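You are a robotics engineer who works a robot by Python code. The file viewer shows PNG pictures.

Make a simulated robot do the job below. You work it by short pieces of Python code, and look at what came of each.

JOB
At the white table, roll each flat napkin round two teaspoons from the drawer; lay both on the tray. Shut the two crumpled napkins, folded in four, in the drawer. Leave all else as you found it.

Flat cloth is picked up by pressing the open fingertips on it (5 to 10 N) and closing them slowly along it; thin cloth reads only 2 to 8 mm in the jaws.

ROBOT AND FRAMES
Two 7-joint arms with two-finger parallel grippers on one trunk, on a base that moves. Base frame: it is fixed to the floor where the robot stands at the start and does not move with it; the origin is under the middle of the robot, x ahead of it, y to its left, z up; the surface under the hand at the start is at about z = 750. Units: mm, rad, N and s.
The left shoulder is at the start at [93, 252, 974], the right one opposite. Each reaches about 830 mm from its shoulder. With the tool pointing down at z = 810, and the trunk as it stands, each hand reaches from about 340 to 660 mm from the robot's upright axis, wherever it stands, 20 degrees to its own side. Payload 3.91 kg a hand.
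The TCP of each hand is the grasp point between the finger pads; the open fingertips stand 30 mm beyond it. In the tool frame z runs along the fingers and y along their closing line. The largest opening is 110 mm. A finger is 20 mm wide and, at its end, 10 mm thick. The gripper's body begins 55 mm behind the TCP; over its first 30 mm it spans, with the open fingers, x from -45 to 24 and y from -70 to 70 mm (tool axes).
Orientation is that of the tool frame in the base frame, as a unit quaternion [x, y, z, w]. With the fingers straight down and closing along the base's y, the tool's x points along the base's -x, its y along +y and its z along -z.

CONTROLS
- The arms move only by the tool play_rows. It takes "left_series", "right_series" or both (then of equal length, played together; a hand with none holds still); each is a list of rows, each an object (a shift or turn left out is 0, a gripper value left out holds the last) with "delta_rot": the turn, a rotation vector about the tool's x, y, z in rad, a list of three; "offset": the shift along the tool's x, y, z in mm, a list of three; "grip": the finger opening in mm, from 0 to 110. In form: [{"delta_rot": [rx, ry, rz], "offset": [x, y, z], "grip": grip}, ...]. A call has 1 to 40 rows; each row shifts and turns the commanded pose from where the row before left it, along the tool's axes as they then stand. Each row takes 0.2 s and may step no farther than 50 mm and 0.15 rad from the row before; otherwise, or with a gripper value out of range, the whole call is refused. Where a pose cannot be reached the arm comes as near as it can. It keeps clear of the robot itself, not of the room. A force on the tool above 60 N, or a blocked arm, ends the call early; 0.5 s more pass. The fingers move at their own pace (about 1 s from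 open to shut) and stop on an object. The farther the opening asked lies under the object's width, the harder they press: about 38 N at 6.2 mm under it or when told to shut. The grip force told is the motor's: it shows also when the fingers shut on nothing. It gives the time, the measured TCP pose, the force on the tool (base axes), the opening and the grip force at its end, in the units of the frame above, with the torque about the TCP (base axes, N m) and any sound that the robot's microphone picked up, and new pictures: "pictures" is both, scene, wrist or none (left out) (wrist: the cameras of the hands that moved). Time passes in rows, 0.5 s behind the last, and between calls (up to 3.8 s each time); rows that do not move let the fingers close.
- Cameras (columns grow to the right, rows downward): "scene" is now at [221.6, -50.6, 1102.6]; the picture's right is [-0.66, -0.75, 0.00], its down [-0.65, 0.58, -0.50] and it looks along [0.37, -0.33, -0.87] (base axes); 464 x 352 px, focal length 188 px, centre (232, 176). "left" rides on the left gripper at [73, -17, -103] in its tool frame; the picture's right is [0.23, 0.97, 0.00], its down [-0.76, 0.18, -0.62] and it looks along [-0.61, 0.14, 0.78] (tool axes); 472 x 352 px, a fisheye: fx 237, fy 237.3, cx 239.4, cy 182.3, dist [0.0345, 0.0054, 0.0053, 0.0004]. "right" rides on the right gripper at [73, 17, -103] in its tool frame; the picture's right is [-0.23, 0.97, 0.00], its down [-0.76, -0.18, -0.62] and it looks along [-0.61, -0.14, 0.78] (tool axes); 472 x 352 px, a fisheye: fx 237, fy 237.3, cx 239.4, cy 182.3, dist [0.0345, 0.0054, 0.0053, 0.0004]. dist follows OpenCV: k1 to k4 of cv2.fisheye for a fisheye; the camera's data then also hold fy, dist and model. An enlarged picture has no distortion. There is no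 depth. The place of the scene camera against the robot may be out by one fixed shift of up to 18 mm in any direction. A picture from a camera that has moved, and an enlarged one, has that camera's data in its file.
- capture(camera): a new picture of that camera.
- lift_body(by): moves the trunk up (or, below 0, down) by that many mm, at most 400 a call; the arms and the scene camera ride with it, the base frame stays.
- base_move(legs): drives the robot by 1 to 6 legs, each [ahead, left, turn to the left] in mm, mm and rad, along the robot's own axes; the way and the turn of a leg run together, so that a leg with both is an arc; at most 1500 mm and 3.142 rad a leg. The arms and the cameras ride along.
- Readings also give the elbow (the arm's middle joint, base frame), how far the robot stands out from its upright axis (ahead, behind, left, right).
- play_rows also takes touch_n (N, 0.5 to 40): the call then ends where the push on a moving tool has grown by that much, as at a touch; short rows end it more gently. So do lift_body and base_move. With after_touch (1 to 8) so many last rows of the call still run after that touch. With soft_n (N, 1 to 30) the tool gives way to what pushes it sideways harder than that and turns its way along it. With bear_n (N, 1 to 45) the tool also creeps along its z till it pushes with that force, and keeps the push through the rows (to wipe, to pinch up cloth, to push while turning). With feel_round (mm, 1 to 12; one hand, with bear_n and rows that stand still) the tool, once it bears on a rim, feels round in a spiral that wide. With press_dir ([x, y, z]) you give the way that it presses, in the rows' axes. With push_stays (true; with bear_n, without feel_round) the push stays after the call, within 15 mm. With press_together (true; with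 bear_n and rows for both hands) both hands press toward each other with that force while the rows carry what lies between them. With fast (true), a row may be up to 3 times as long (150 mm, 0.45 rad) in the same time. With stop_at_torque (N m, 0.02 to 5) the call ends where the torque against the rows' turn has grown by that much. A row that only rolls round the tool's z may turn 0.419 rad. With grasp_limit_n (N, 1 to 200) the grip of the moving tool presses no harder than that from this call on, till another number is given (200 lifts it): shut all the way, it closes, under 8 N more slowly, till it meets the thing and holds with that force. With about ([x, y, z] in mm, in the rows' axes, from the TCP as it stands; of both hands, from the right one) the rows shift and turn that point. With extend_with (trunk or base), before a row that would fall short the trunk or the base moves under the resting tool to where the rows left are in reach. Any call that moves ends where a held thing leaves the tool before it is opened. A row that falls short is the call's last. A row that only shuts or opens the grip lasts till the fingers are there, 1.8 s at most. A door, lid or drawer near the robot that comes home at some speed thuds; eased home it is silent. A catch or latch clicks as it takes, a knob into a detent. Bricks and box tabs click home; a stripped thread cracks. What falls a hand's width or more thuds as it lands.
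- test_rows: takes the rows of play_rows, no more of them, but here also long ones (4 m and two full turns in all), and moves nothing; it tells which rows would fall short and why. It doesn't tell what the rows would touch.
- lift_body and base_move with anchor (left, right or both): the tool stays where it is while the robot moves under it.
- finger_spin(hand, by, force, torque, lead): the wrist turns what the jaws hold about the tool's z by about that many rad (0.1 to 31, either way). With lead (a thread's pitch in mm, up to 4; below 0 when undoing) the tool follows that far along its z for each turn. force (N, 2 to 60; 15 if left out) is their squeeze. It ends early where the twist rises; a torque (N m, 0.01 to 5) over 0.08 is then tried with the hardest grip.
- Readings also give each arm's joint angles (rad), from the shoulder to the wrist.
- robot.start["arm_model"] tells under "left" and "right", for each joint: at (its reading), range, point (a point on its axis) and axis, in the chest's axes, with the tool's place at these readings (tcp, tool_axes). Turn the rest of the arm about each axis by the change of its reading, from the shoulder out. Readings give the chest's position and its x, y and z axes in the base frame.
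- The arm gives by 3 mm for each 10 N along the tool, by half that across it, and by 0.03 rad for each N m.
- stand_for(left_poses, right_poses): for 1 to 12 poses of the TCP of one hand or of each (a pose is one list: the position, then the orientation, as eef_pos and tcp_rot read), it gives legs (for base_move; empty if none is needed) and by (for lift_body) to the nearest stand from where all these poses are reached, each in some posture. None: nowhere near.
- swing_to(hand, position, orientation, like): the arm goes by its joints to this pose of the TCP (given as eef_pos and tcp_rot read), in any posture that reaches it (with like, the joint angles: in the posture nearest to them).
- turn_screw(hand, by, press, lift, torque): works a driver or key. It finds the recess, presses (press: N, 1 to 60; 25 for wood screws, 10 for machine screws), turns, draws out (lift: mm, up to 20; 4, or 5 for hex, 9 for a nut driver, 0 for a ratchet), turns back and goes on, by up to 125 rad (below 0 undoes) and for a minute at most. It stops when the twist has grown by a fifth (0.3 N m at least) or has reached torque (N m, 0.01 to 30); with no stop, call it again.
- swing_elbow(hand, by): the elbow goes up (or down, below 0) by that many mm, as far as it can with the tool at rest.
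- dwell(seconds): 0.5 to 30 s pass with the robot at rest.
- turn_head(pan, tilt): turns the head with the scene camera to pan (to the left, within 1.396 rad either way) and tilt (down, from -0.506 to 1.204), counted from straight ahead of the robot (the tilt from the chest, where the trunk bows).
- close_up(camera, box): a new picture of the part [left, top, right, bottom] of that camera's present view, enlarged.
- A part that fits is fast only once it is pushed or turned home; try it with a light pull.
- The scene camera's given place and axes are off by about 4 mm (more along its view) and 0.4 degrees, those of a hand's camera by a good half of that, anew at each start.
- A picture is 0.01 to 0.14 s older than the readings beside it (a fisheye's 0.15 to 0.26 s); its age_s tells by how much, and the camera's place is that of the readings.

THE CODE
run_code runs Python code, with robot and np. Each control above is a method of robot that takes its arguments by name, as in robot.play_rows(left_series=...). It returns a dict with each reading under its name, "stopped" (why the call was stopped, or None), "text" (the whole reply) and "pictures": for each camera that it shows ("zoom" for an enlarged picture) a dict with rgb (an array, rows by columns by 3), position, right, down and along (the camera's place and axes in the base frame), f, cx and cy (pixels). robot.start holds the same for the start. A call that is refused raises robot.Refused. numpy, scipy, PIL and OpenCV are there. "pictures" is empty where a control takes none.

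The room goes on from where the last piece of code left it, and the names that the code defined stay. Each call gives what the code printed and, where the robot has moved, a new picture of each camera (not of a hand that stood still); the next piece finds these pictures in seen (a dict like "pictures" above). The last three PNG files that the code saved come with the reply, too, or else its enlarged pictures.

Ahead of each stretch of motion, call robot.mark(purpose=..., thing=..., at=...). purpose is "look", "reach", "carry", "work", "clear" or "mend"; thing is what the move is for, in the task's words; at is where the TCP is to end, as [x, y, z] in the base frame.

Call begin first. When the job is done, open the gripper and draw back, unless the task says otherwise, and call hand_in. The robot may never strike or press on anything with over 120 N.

Request:
begin()

```text
The code runs in /workdir/runs/start0.
t: 0.0
left_eef_pos: [495.9, -17.2, 964.3]
left_tcp_rot: [0.003, 1.0, -0.002, 0.001]
left_wrist_force: [0.0, 0.0, 0.0]
left_wrist_torque: [0.0, 0.0, 0.0]
left_opening: 110.0
left_grasp_force: 0.0
left_joint angles: [2.393, 0.112, -1.239, 1.464, 1.716, -1.93, 1.403]
left_elbow: [420.2, 261.0, 1040.9]
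right_eef_pos: [316.2, -385.9, 928.3]
right_tcp_rot: [-0.003, 1.0, 0.0, 0.004]
right_wrist_force: [0.0, 0.0, 0.0]
right_wrist_torque: [0.0, 0.0, 0.0]
right_opening: 110.0
right_grasp_force: 0.1
right_joint angles: [0.595, 1.562, 0.637, 2.374, 2.0, -1.965, 0.881]
right_elbow: [117.9, -585.0, 987.2]
trunk travel left (down, up): [-232.0, 282.0]
robot x, y, heading: [-1.4, 1.7, -0.002]
stands out: [540.0, 320.0, 330.0, 650.0]
chest position: [77.3, -0.0, 985.9]
chest axes: [[0.7971, 0.0, -0.6039], [0.0, 1.0, 0.0], [0.6039, 0.0, 0.7971]]
head pan, tilt: [-0.728, 1.049]
at 0 s; pictures: scene, right, left
```

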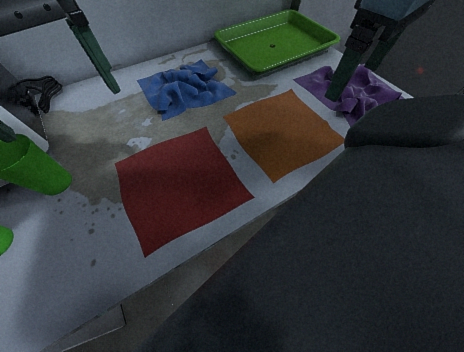

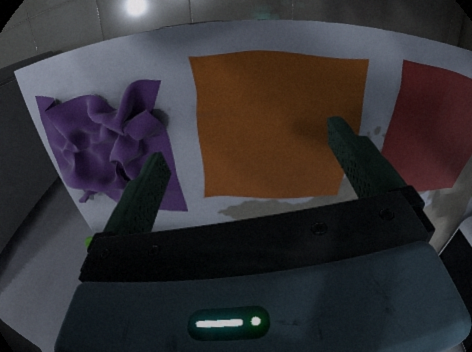

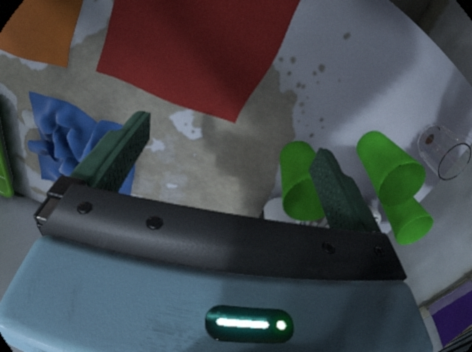

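```python
import numpy as np, cv2, json
from PIL import Image
s=robot.start
print(s.keys())
for k,v in s.items():
    if k not in ('pictures','text'): print(k, v)
for c,p in s['pictures'].items():
    print(c,{k:v for k,v in p.items() if k!='rgb'})
print([m for m in dir(robot) if not m.startswith('_')])
def save(p,name,scale=2):
    im=Image.fromarray(np.asarray(p['rgb']).astype('uint8'))
    im=im.resize((int(im.width*scale),int(im.height*scale)),Image.LANCZOS); im.save(name)
for c,p in s['pictures'].items(): save(p,f'start_{c}.png',2.5)
```

```text
dict_keys(['stopped', 'text', 't', 'left_eef_pos', 'left_tcp_rot', 'left_wrist_force', 'left_wrist_torque', 'left_opening', 'left_grasp_force', 'left_joint angles', 'left_elbow', 'right_eef_pos', 'right_tcp_rot', 'right_wrist_force', 'right_wrist_torque', 'right_opening', 'right_grasp_force', 'right_joint angles', 'right_elbow', 'trunk travel left (down, up)', 'robot x, y, heading', 'stands out', 'chest position', 'chest axes', 'head pan, tilt', 'pictures', 'arm_model'])
stopped None
t 0.0
left_eef_pos [495.9, -17.2, 964.3]
left_tcp_rot [0.003, 1.0, -0.002, 0.001]
left_wrist_force [0.0, 0.0, 0.0]
left_wrist_torque [0.0, 0.0, 0.0]
left_opening 110.0
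left_grasp_force 0.0
left_joint angles [2.393, 0.112, -1.239, 1.464, 1.716, -1.93, 1.403]
left_elbow [420.2, 261.0, 1040.9]
right_eef_pos [316.2, -385.9, 928.3]
right_tcp_rot [-0.003, 1.0, 0.0, 0.004]
right_wrist_force [0.0, 0.0, 0.0]
right_wrist_torque [0.0, 0.0, 0.0]
right_opening 110.0
right_grasp_force 0.1
right_joint angles [0.595, 1.562, 0.637, 2.374, 2.0, -1.965, 0.881]
right_elbow [117.9, -585.0, 987.2]
trunk travel left (down, up) [-232.0, 282.0]
robot x, y, heading [-1.4, 1.7, -0.002]
stands out [540.0, 320.0, 330.0, 650.0]
chest position [77.3, -0.0, 985.9]
chest axes [[0.7971, 0.0, -0.6039], [0.0, 1.0, 0.0], [0.6039, 0.0, 0.7971]]
head pan, tilt [-0.728, 1.049]
arm_model {'left': {'at': [2.39267, 0.11118, -1.23901, 1.46485, 1.71479, -1.92999, 1.40272], 'range': [[-1.15192, 2.96706], [-0.40143, 2.56563], [-2.56563, 2.56563], [0.03491, 2.51327], [-2.86234, 2.86234], [-2.00713, 2.00713], [-3.00197, 3.00197]], 'point': [[20.0, 182.0, 0.0], [20.0, 252.0, 0.0], [87.6, 263.1, 72.7], [240.2, 260.7, 251.2], [251.6, 176.3, 308.7], [231.8, -16.4, 386.9], [265.1, -16.6, 343.1]], 'axis': [[0.0, -1.0, 0.0], [-0.7324, 0.0, 0.6809], [-0.6767, -0.111, -0.7279], [0.7171, -0.3237, -0.6172], [0.0946, 0.9226, -0.374], [-0.7863, -0.1612, -0.5965], [-0.6049, 0.0039, 0.7963]], 'slides': [False, False, False, False, False, False, False], 'tcp': [346.8, -17.1, 235.6], 'tool_axes': [[-0.7963, 0.0063, -0.6049], [0.0074, 1.0, 0.0007], [0.6049, -0.0039, -0.7963]]}, 'right': {'at': [0.59481, 1.5612, 0.63617, 2.37347, 2.0005, -1.96489, 0.88191], 'range': [[-1.15192, 2.96706], [-0.40143, 2.56563], [-2.56563, 2.56563], [0.03491, 2.51327], [-2.86234, 2.86234], [-2.00713, 2.00713], [-3.00197, 3.00197]], 'point': [[20.0, -182.0, 0.0], [20.0, -252.0, 0.0], [20.5, -351.8, -0.8], [31.8, -585.0, 25.6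], [61.5, -535.6, 110.8], [109.0, -386.2, 248.8], [142.6, -386.2, 205.2]], 'axis': [[0.0, -1.0, 0.0], [-0.8283, 0.0, -0.5603], [0.0054, -1.0, -0.0079], [-0.9428, -0.0077, 0.3332], [0.2277, 0.7152, 0.6608], [0.614, -0.6322, 0.4726], [0.6104, 0.0006, -0.7921]], 'slides': [False, False, False, False, False, False, False], 'tcp': [225.0, -386.1, 98.3], 'tool_axes': [[-0.7921, -0.0045, -0.6104], [-0.004, 1.0, -0.0023], [0.6104, 0.0006, -0.7921]]}}
scene {'position': array([ 221.6,  -50.6, 1102.6]), 'right': array([-0.6649, -0.7469,  0.    ]), 'down': array([-0.6475,  0.5764, -0.4985]), 'along': array([ 0.3724, -0.3315, -0.8669]), 'f': 188.1, 'cx': 232.0, 'cy': 176.0, 'age_s': 0.041}
right {'position': array([ 242.3, -369.9, 1031. ]), 'right': array([0.223 , 0.9748, 0.0042]), 'down': array([ 0.7581, -0.1761,  0.6279]), 'along': array([ 0.6128, -0.1369, -0.7783]), 'f': 237.0, 'cx': 239.4, 'cy': 182.3, 'fy': 237.3, 'dist': array([0.0345, 0.0054, 0.0053, 0.0004]), 'model': 'fisheye', 'age_s': 0.229}
left {'position': array([ 423.5,  -33.8, 1067.3]), 'right': array([-0.221 ,  0.9752, -0.0019]), 'down': array([0.7628, 0.174 , 0.6228]), 'along': array([ 0.6078,  0.1361, -0.7824]), 'f': 237.0, 'cx': 239.4, 'cy': 182.3, 'fy': 237.3, 'dist': array([0.0345, 0.0054, 0.0053, 0.0004]), 'model': 'fisheye', 'age_s': 0.184}
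['Refused', 'start']
at 0 s; pictures: start_scene.png, start_right.png, start_left.png
```

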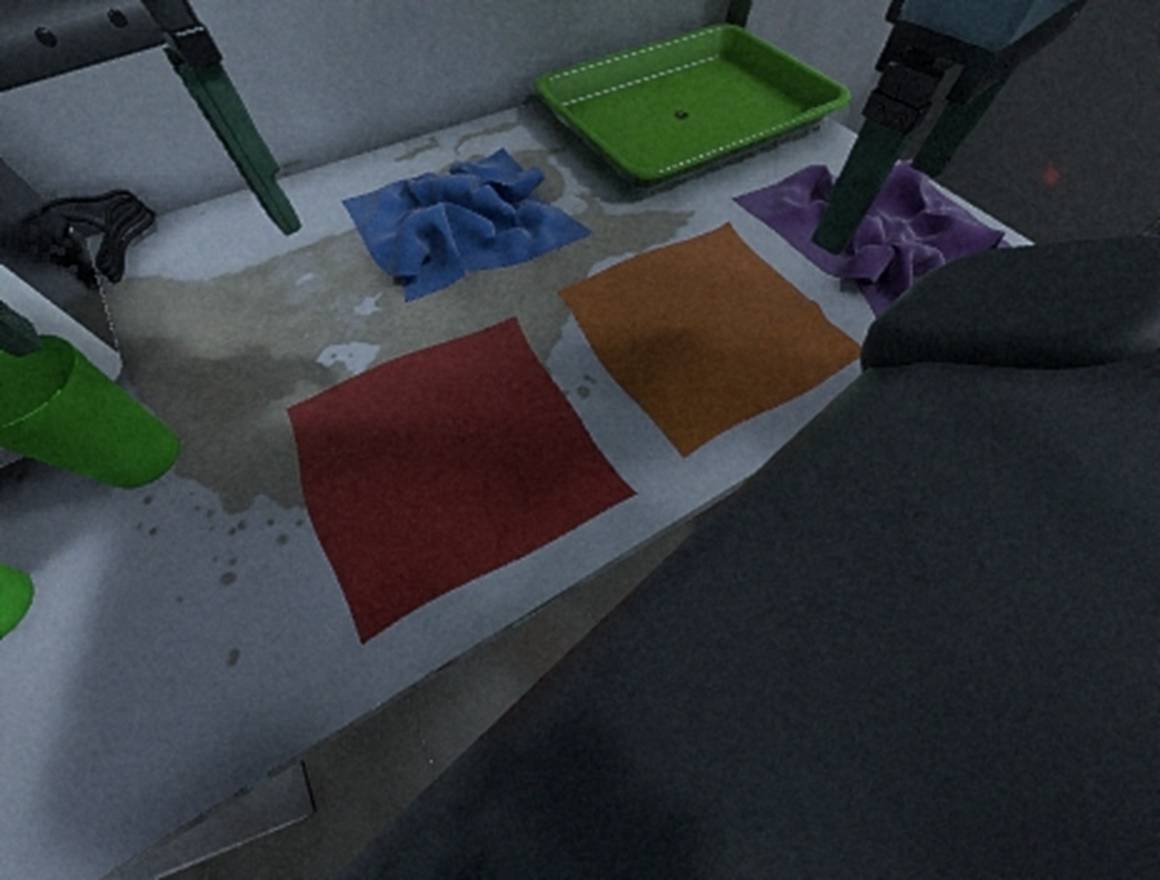

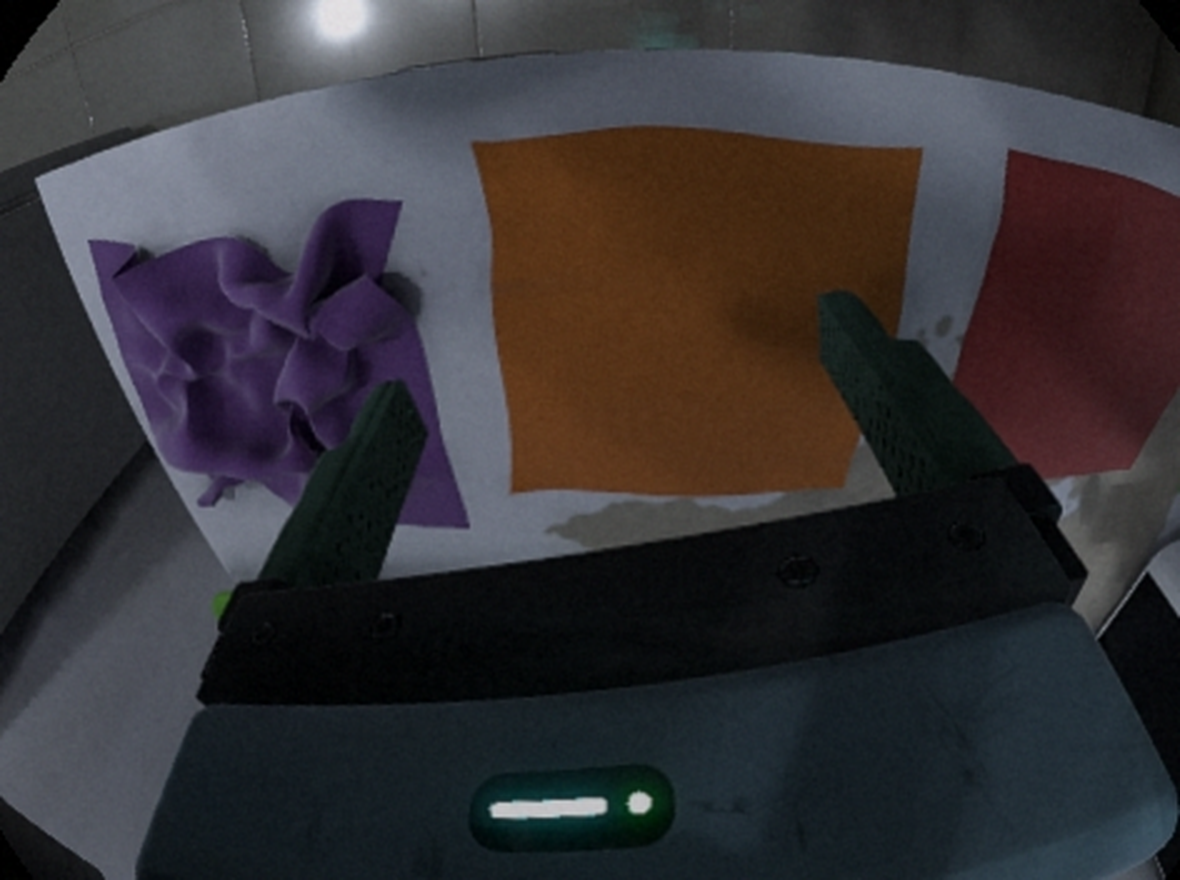

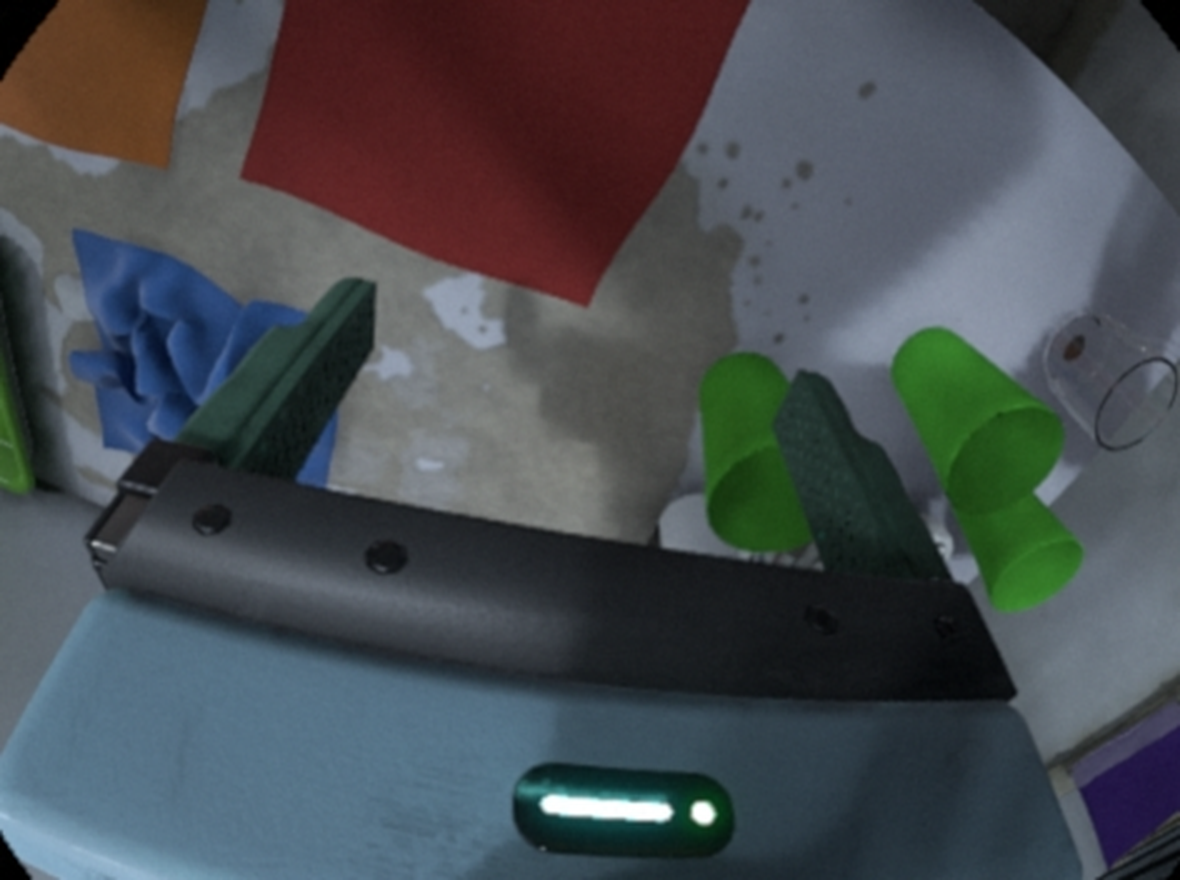

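```python
from scipy.spatial.transform import Rotation as Rot
def ray(p,u,v):
    if p.get('model')=='fisheye':
        K=np.array([[p['f'],0,p['cx']],[0,p.get('fy',p['f']),p['cy']],[0,0,1.]])
        xd=(u-p['cx'])/p['f']; yd=(v-p['cy'])/p.get('fy',p['f'])
        td=np.hypot(xd,yd); th=td; k=p['dist']
        for _ in range(20):
            f=th*(1+k[0]*th**2+k[1]*th**4+k[2]*th**6+k[3]*th**8)-td
            df=1+3*k[0]*th**2+5*k[1]*th**4+7*k[2]*th**6+9*k[3]*th**8
            th-=f/df
        s_=np.sin(th)/td if td>1e-9 else 1
        d=np.array([xd*s_,yd*s_,np.cos(th)])
    else:
        d=np.array([(u-p['cx'])/p['f'],(v-p['cy'])/p.get('fy',p['f']),1.])
    w=d[0]*np.array(p['right'])+d[1]*np.array(p['down'])+d[2]*np.array(p['along'])
    return np.array(p['position'],float), w/np.linalg.norm(w)
def onz(p,u,v,z=750):
    o,d=ray(p,u,v); return o+d*(z-o[2])/d[2]
def proj(p,P):
    P=np.atleast_2d(P)-np.array(p['position'])
    x=P@np.array(p['right']); y=P@np.array(p['down']); z=P@np.array(p['along'])
    if p.get('model')=='fisheye':
        r=np.hypot(x,y); th=np.arctan2(r,z); k=p['dist']
        td=th*(1+k[0]*th**2+k[1]*th**4+k[2]*th**6+k[3]*th**8)
        r=np.maximum(r,1e-9)
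        return np.stack([p['cx']+p['f']*td*x/r, p['cy']+p.get('fy',p['f'])*td*y/r],1)
    zz=np.where(z>1e-3,z,np.nan)
    return np.stack([p['cx']+p['f']*x/zz,p['cy']+p.get('fy',p['f'])*y/zz],1)
def tri(obs):
    A=np.zeros((3,3));b=np.zeros(3)
    for p,u,v in obs:
        o,d=ray(p,u,v); M=np.eye(3)-np.outer(d,d); A+=M; b+=M@o
    X=np.linalg.solve(A,b)
    res=[np.linalg.norm(np.cross(X-ray(p,u,v)[0],ray(p,u,v)[1])) for p,u,v in obs]
    return X,res
def topview(p,x0,x1,y0,y1,z=750,sc=1.5,name=None,grid=50,gain=1.0):
    # picture: up = +x, left = +y
    H=int((x1-x0)*sc);W=int((y1-y0)*sc)
    xs=x1-(np.arange(H)+.5)/sc; ys=y1-(np.arange(W)+.5)/sc
    X,Y=np.meshgrid(xs,ys,indexing='ij')
    uv=proj(p,np.stack([X.ravel(),Y.ravel(),np.full(X.size,z)],1))
    uv=np.nan_to_num(uv,nan=-100)
    m=uv.reshape(H,W,2).astype('float32')
    im=cv2.remap(np.asarray(p['rgb']).astype('uint8'),m[...,0],m[...,1],cv2.INTER_CUBIC)
    im=np.clip(im.astype(float)*gain,0,255).astype('uint8')
    if grid:
        ov=im.copy()
        for x in np.arange(np.ceil(x0/grid)*grid,x1+1,grid):
            r=int((x1-x)*sc); cv2.line(ov,(0,r),(W,r),(255,255,0),1)
        for y in np.arange(np.ceil(y0/grid)*grid,y1+1,grid):
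            c=int((y1-y)*sc); cv2.line(ov,(c,0),(c,H),(255,255,0),1)
        im=cv2.addWeighted(ov,0.3,im,0.7,0)
        for x in np.arange(np.ceil(x0/grid)*grid,x1+1,grid):
            r=int((x1-x)*sc); cv2.putText(im,str(int(x)),(2,r-2),cv2.FONT_HERSHEY_SIMPLEX,0.42,(255,255,0),1)
        for y in np.arange(np.ceil(y0/grid)*grid,y1+1,grid):
            c=int((y1-y)*sc); cv2.putText(im,str(int(y)),(c+2,12),cv2.FONT_HERSHEY_SIMPLEX,0.42,(255,255,0),1)
    if name: Image.fromarray(im).save(name)
    return im
P0=s['pictures']
topview(P0['scene'],150,900,-800,350,name='a.png',sc=1.1,gain=1.5)
topview(P0['right'],150,900,-800,350,name='b.png',sc=1.1,gain=1.5)
topview(P0['left'],150,900,-600,550,name='c.png',sc=1.1,gain=1.3)
```

```text
at 0 s; pictures: a.png, b.png, c.png
```

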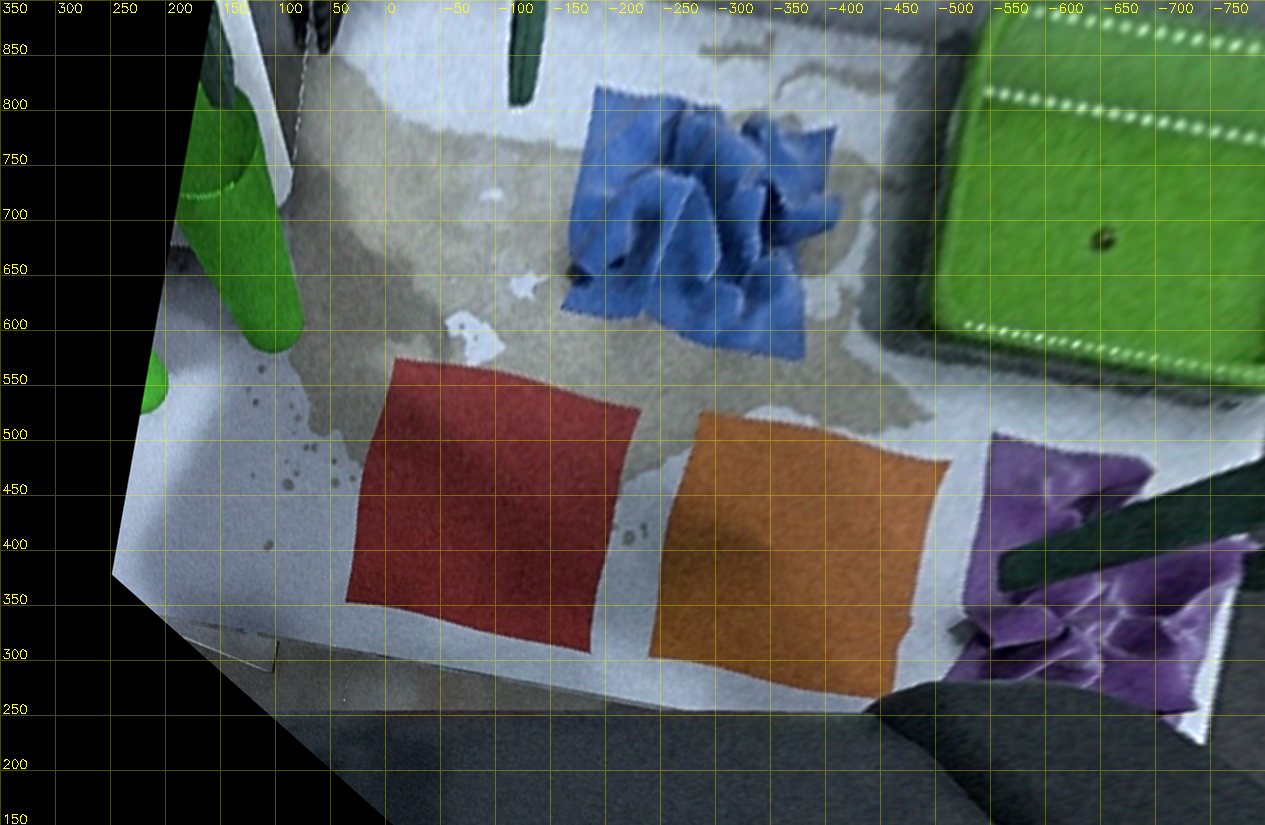

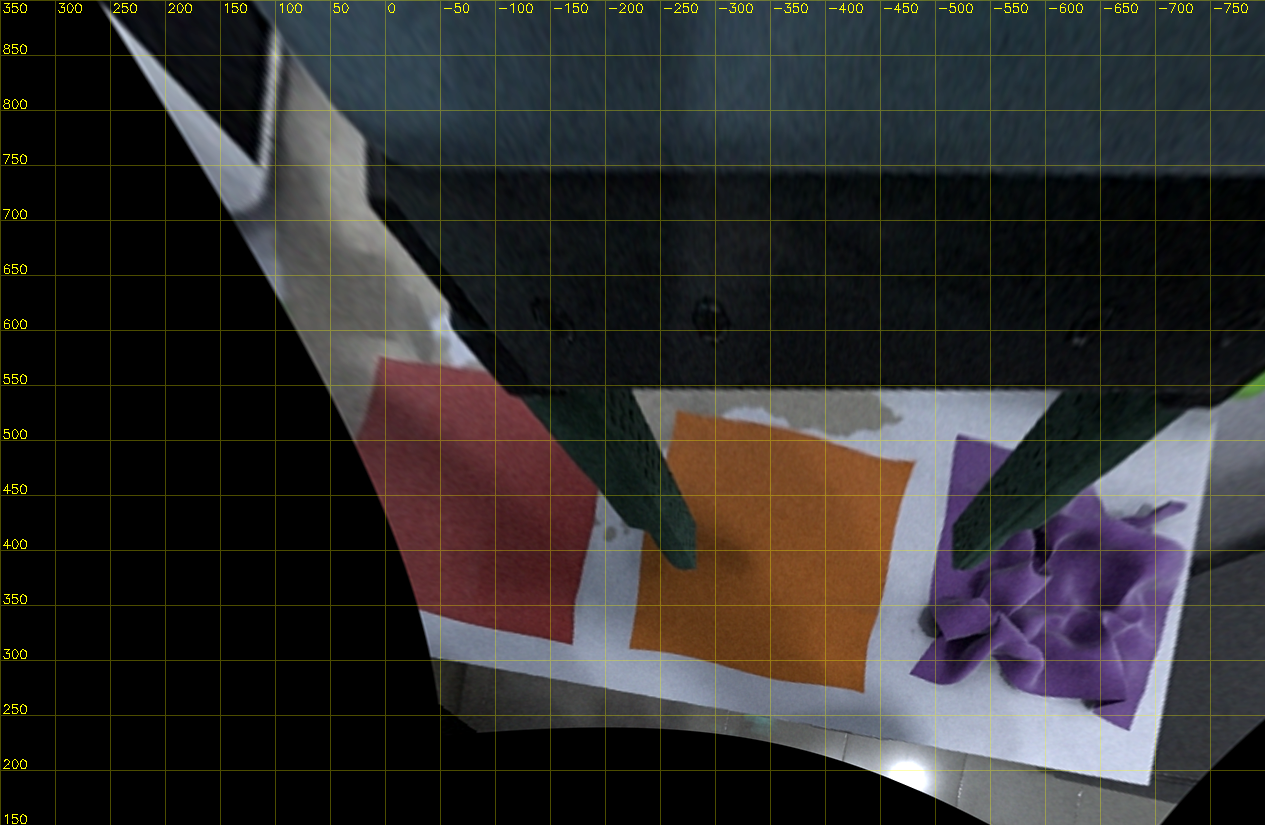

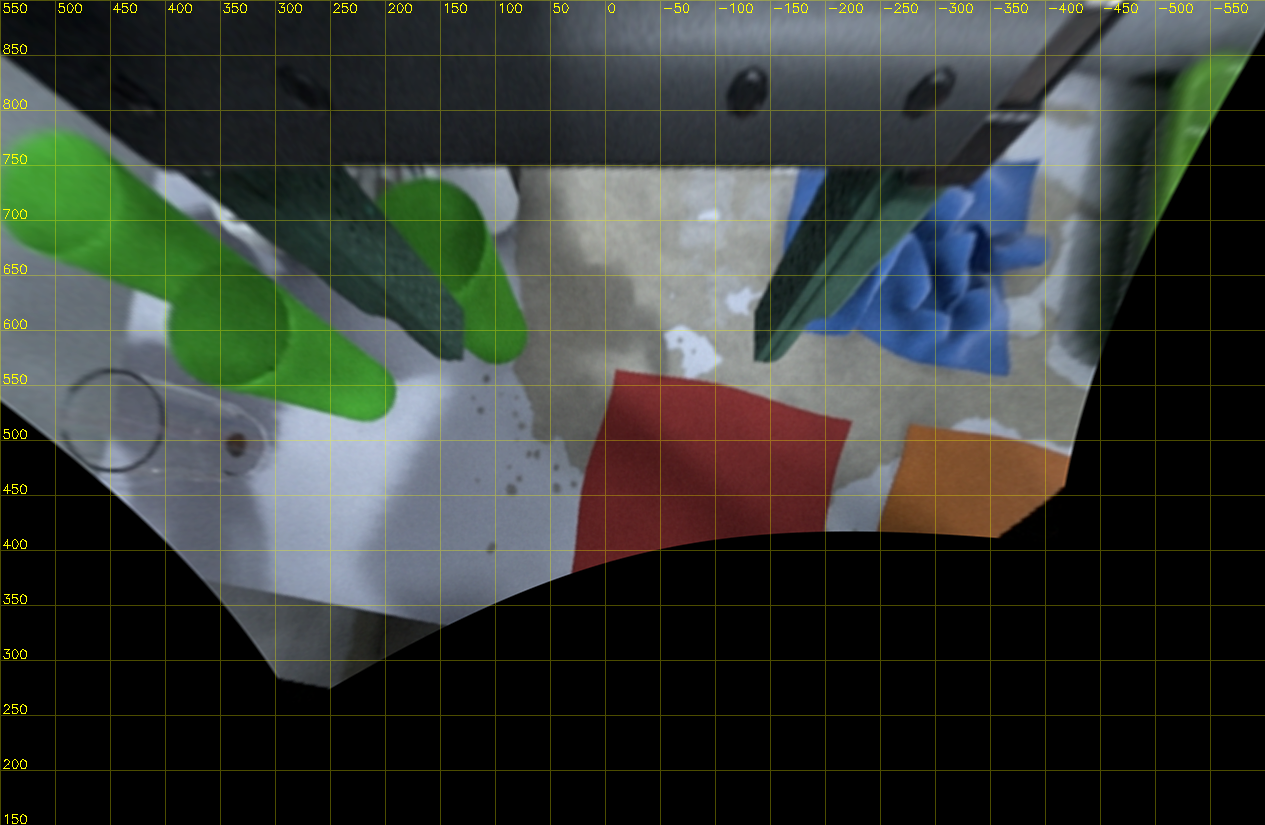

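```python
robot.mark(purpose="look",thing="drawer",at=[495.9,-17.2,964.3])
r=robot.turn_head(pan=0.75,tilt=1.15)
print(r['text'])
p=r['pictures']['scene']; PH1=p
def savg(p,name,scale=2.5,gam=0.7):
    a=np.asarray(p['rgb']).astype(float)/255
    im=Image.fromarray((255*a**gam).astype('uint8'))
    im=im.resize((int(im.width*scale),int(im.height*scale)),Image.LANCZOS); im.save(name)
savg(p,'a.png')
print({k:v for k,v in p.items() if k!='rgb'})
```

```text
t: 2.0
left_eef_pos: [495.9, -17.2, 964.3]
left_tcp_rot: [0.003, 1.0, -0.002, 0.001]
left_wrist_force: [0.0, -0.2, 0.0]
left_wrist_torque: [0.03, 0.0, 0.0]
left_opening: 110.0
left_grasp_force: 0.1
left_joint angles: [2.393, 0.112, -1.239, 1.464, 1.716, -1.93, 1.403]
left_elbow: [420.2, 261.0, 1040.9]
right_eef_pos: [316.2, -385.9, 928.3]
right_tcp_rot: [-0.003, 1.0, 0.0, 0.004]
right_wrist_force: [0.0, 0.0, 0.1]
right_wrist_torque: [-0.01, 0.0, -0.01]
right_opening: 110.0
right_grasp_force: 0.1
right_joint angles: [0.595, 1.56, 0.637, 2.374, 2.0, -1.965, 0.881]
right_elbow: [117.9, -585.0, 987.2]
trunk travel left (down, up): [-232.0, 282.0]
robot x, y, heading: [-1.4, 1.7, -0.002]
stands out: [540.0, 320.0, 330.0, 650.0]
chest position: [77.3, -0.0, 985.9]
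chest axes: [[0.7971, 0.0, -0.6039], [0.0, 1.0, 0.0], [0.6039, 0.0, 0.7971]]
head pan, tilt: [0.752, 1.152]
{'position': array([ 213.9,   46. , 1095.3]), 'right': array([ 0.683 , -0.7304,  0.    ]), 'down': array([-0.667 , -0.6238, -0.4073]), 'along': array([ 0.2975,  0.2782, -0.9133]), 'f': 188.1, 'cx': 232.0, 'cy': 176.0, 'age_s': 0.024}
at 2 s; pictures: scene, a.png
```

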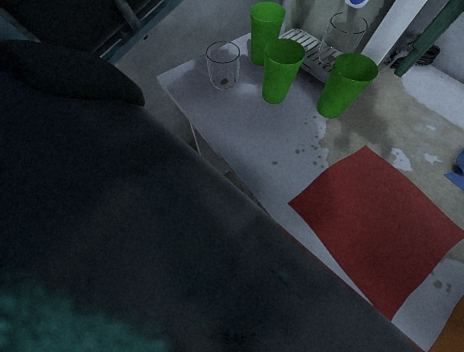

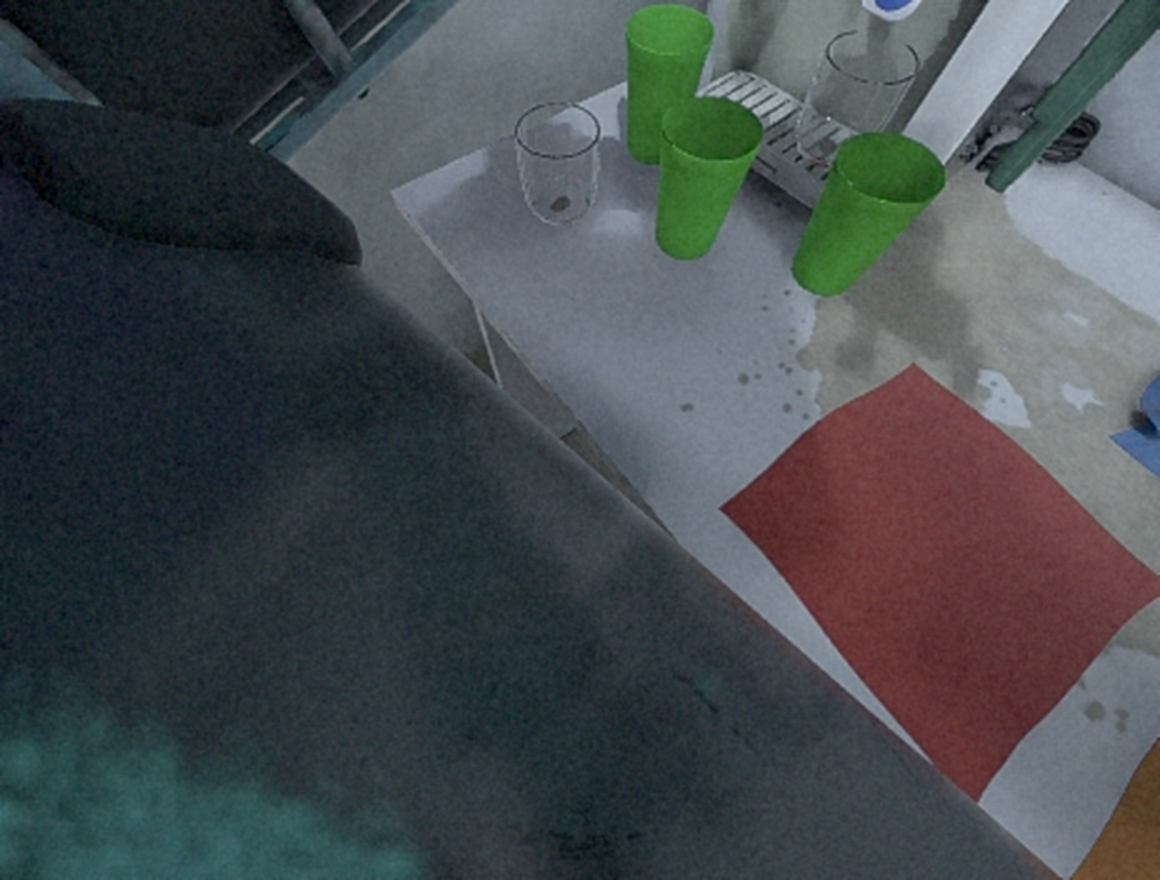

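```python
r=robot.close_up(camera='scene',box=[150,80,290,220])
z=r['pictures']['zoom']; print(z['rgb'].shape); savg(z,'a.png',2,0.55)
r=robot.capture(camera='left'); savg(r['pictures']['left'],'b.png',2.5,0.5)
savg(P0['right'],'c.png',2.5,0.5)
```

```text
(352, 464, 3)
at 2 s; pictures: a.png, b.png, c.png
```

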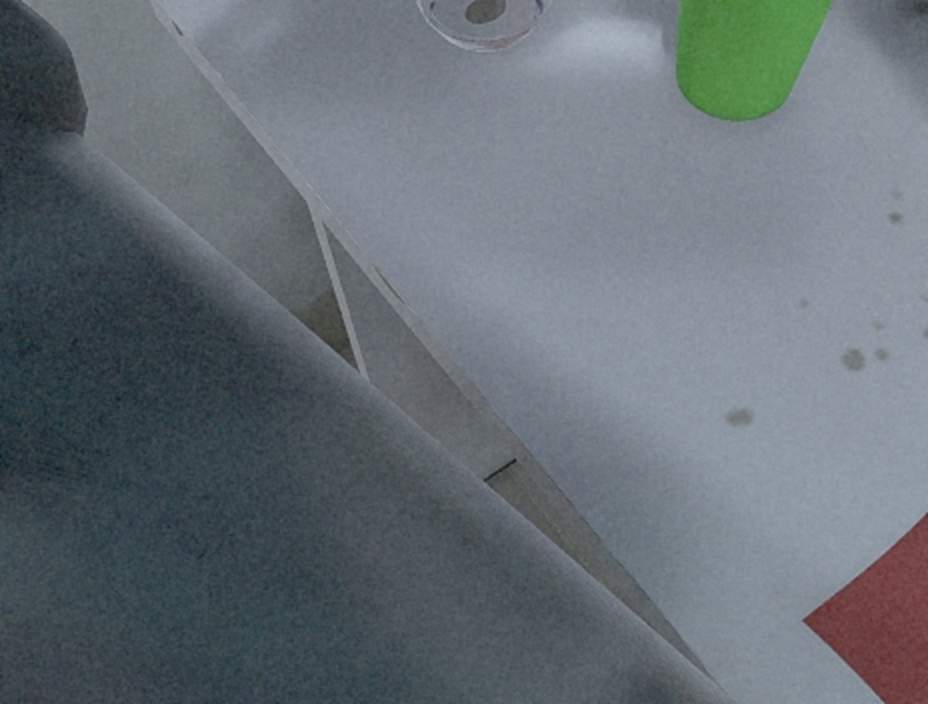

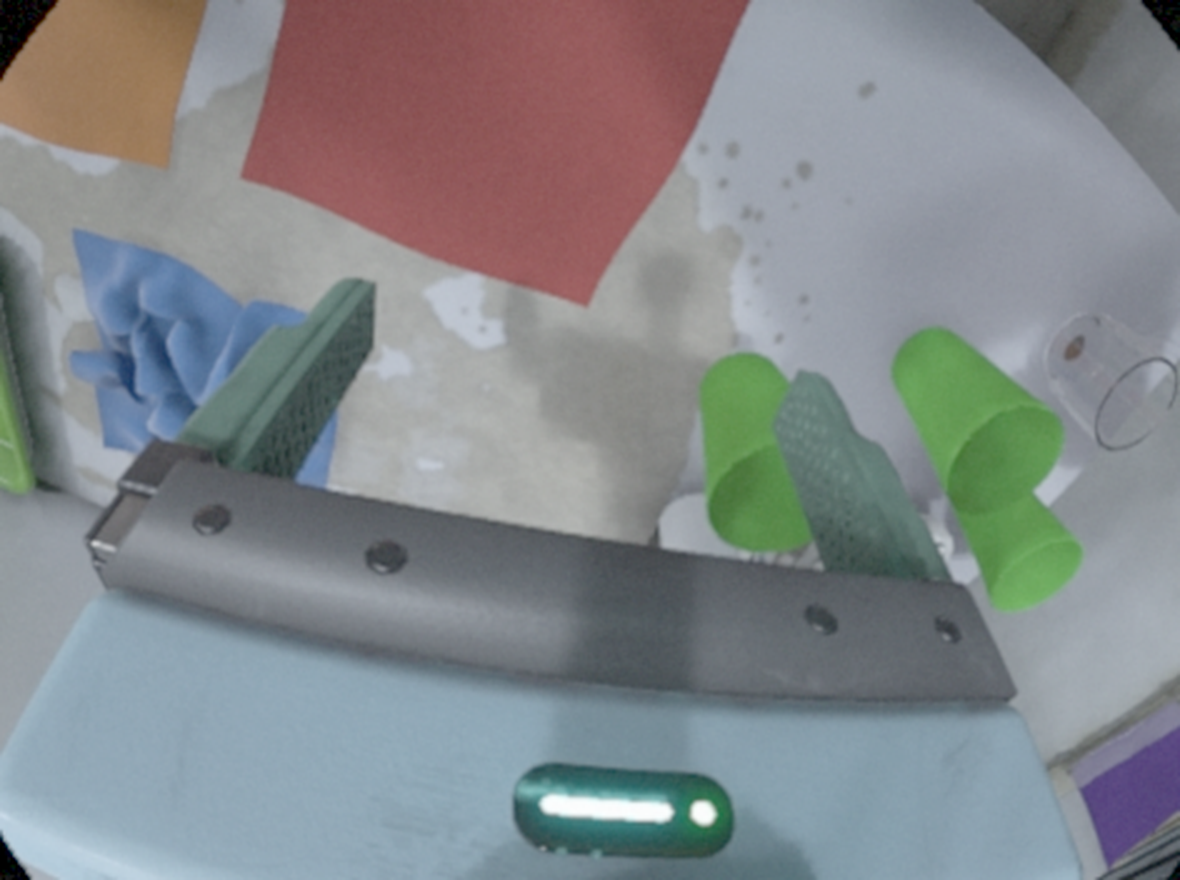

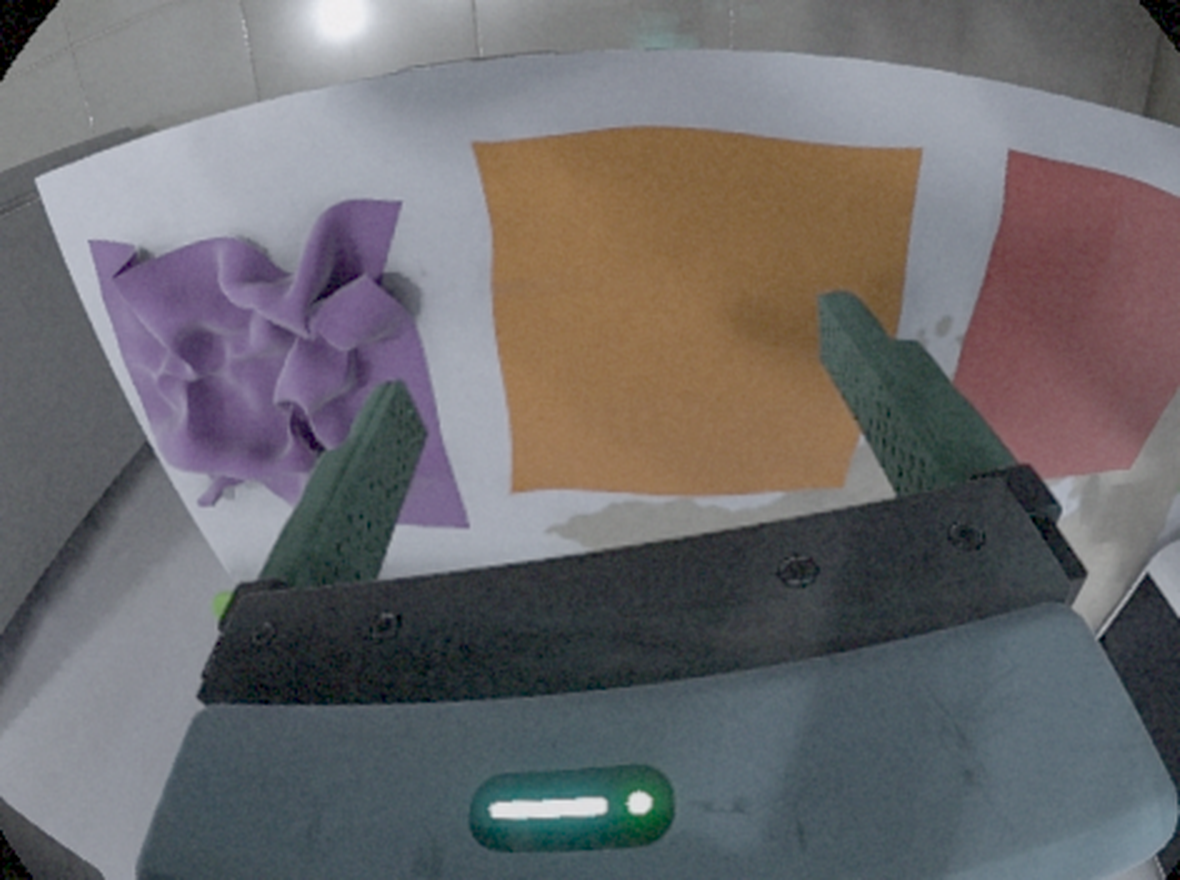

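```python
robot.mark(purpose="look",thing="drawer and free floor",at=[495.9,-17.2,964.3])
r=robot.turn_head(pan=1.39,tilt=0.45); PH2=r['pictures']['scene']; savg(PH2,'a.png',2.5,0.6)
r=robot.turn_head(pan=-1.39,tilt=0.45); PH3=r['pictures']['scene']; savg(PH3,'b.png',2.5,0.6)
```

```text
at 6 s; pictures: scene, a.png, b.png
```

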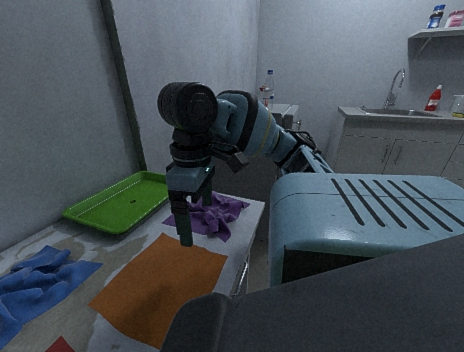

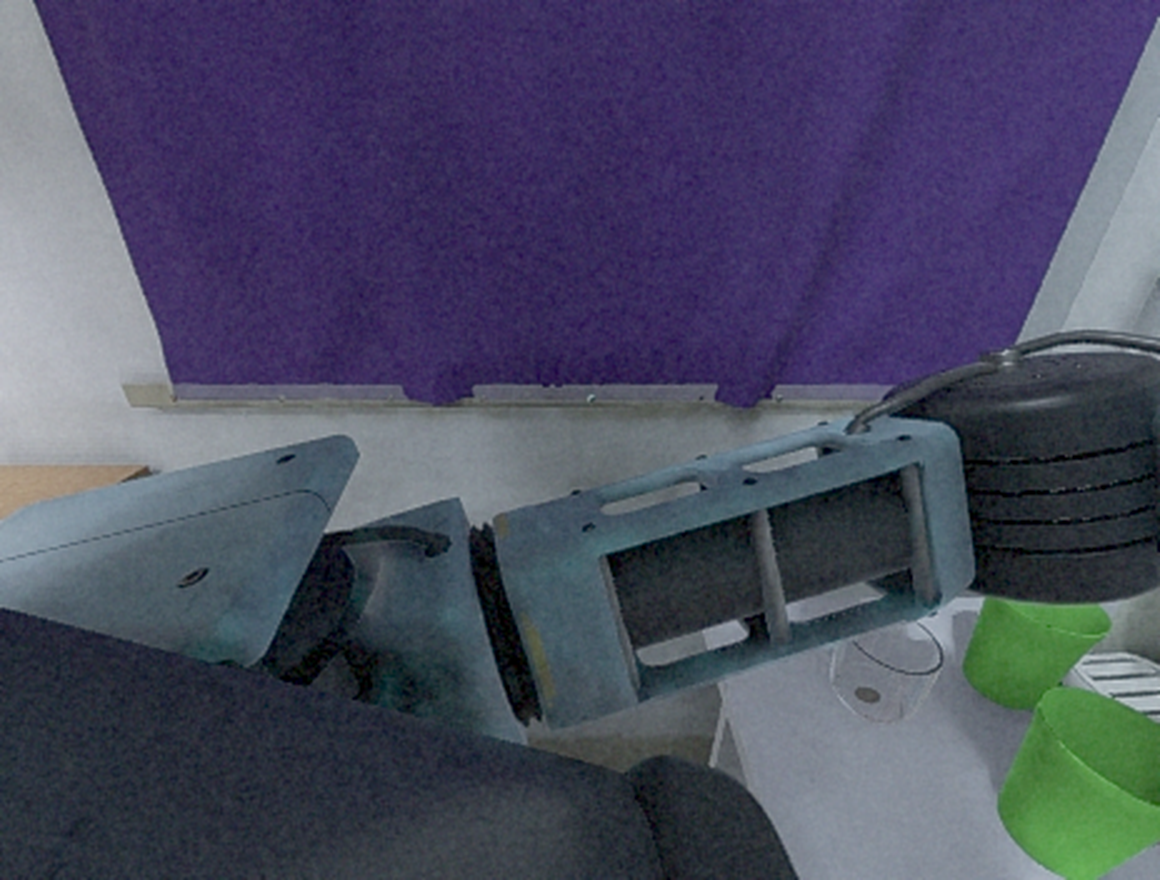

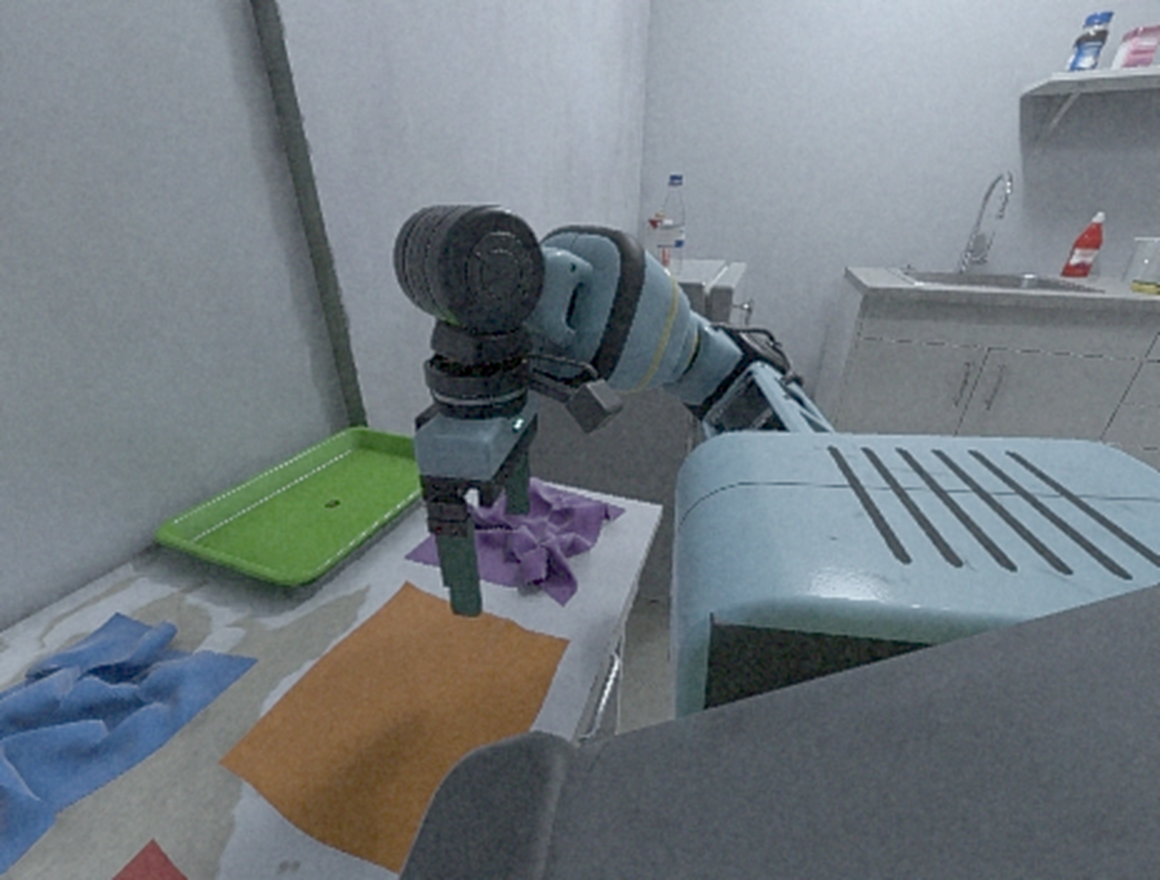

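```python
r=robot.close_up(camera='scene',box=[200,230,290,310]); z=r['pictures']['zoom']; savg(z,'a.png',2,0.6); Zh=z
r=robot.close_up(camera='scene',box=[150,150,290,260]); z=r['pictures']['zoom']; savg(z,'b.png',2,0.6)
r=robot.close_up(camera='scene',box=[40,140,200,260]); z=r['pictures']['zoom']; savg(z,'c.png',2,0.6)
print({k:v for k,v in PH3.items() if k!='rgb'})
for zz in (660,680,700): print(onz(PH3,617/2.5,655/2.5,zz),onz(PH3,585/2.5,738/2.5,zz))
print(onz(PH3,661/2.5,505/2.5,750))
```

```text
{'position': array([ 184.5, -107.4, 1159.8]), 'right': array([-0.9836, -0.1805,  0.    ]), 'down': array([-0.0786,  0.4286, -0.9001]), 'along': array([ 0.1624, -0.8853, -0.4358]), 'f': 188.1, 'cx': 232.0, 'cy': 176.0, 'age_s': 0.027}
[ 213.44565948 -522.38824811  660.        ] [ 235.2313667  -413.18802435  660.        ]
[ 212.28736979 -505.78207572  680.        ] [ 233.2013     -400.95160881  680.        ]
[ 211.12908009 -489.17590333  700.        ] [ 231.17123331 -388.71519327  700.        ]
[ 171.41459677 -734.40707685  750.        ]
at 6 s; pictures: a.png, b.png, c.png
```

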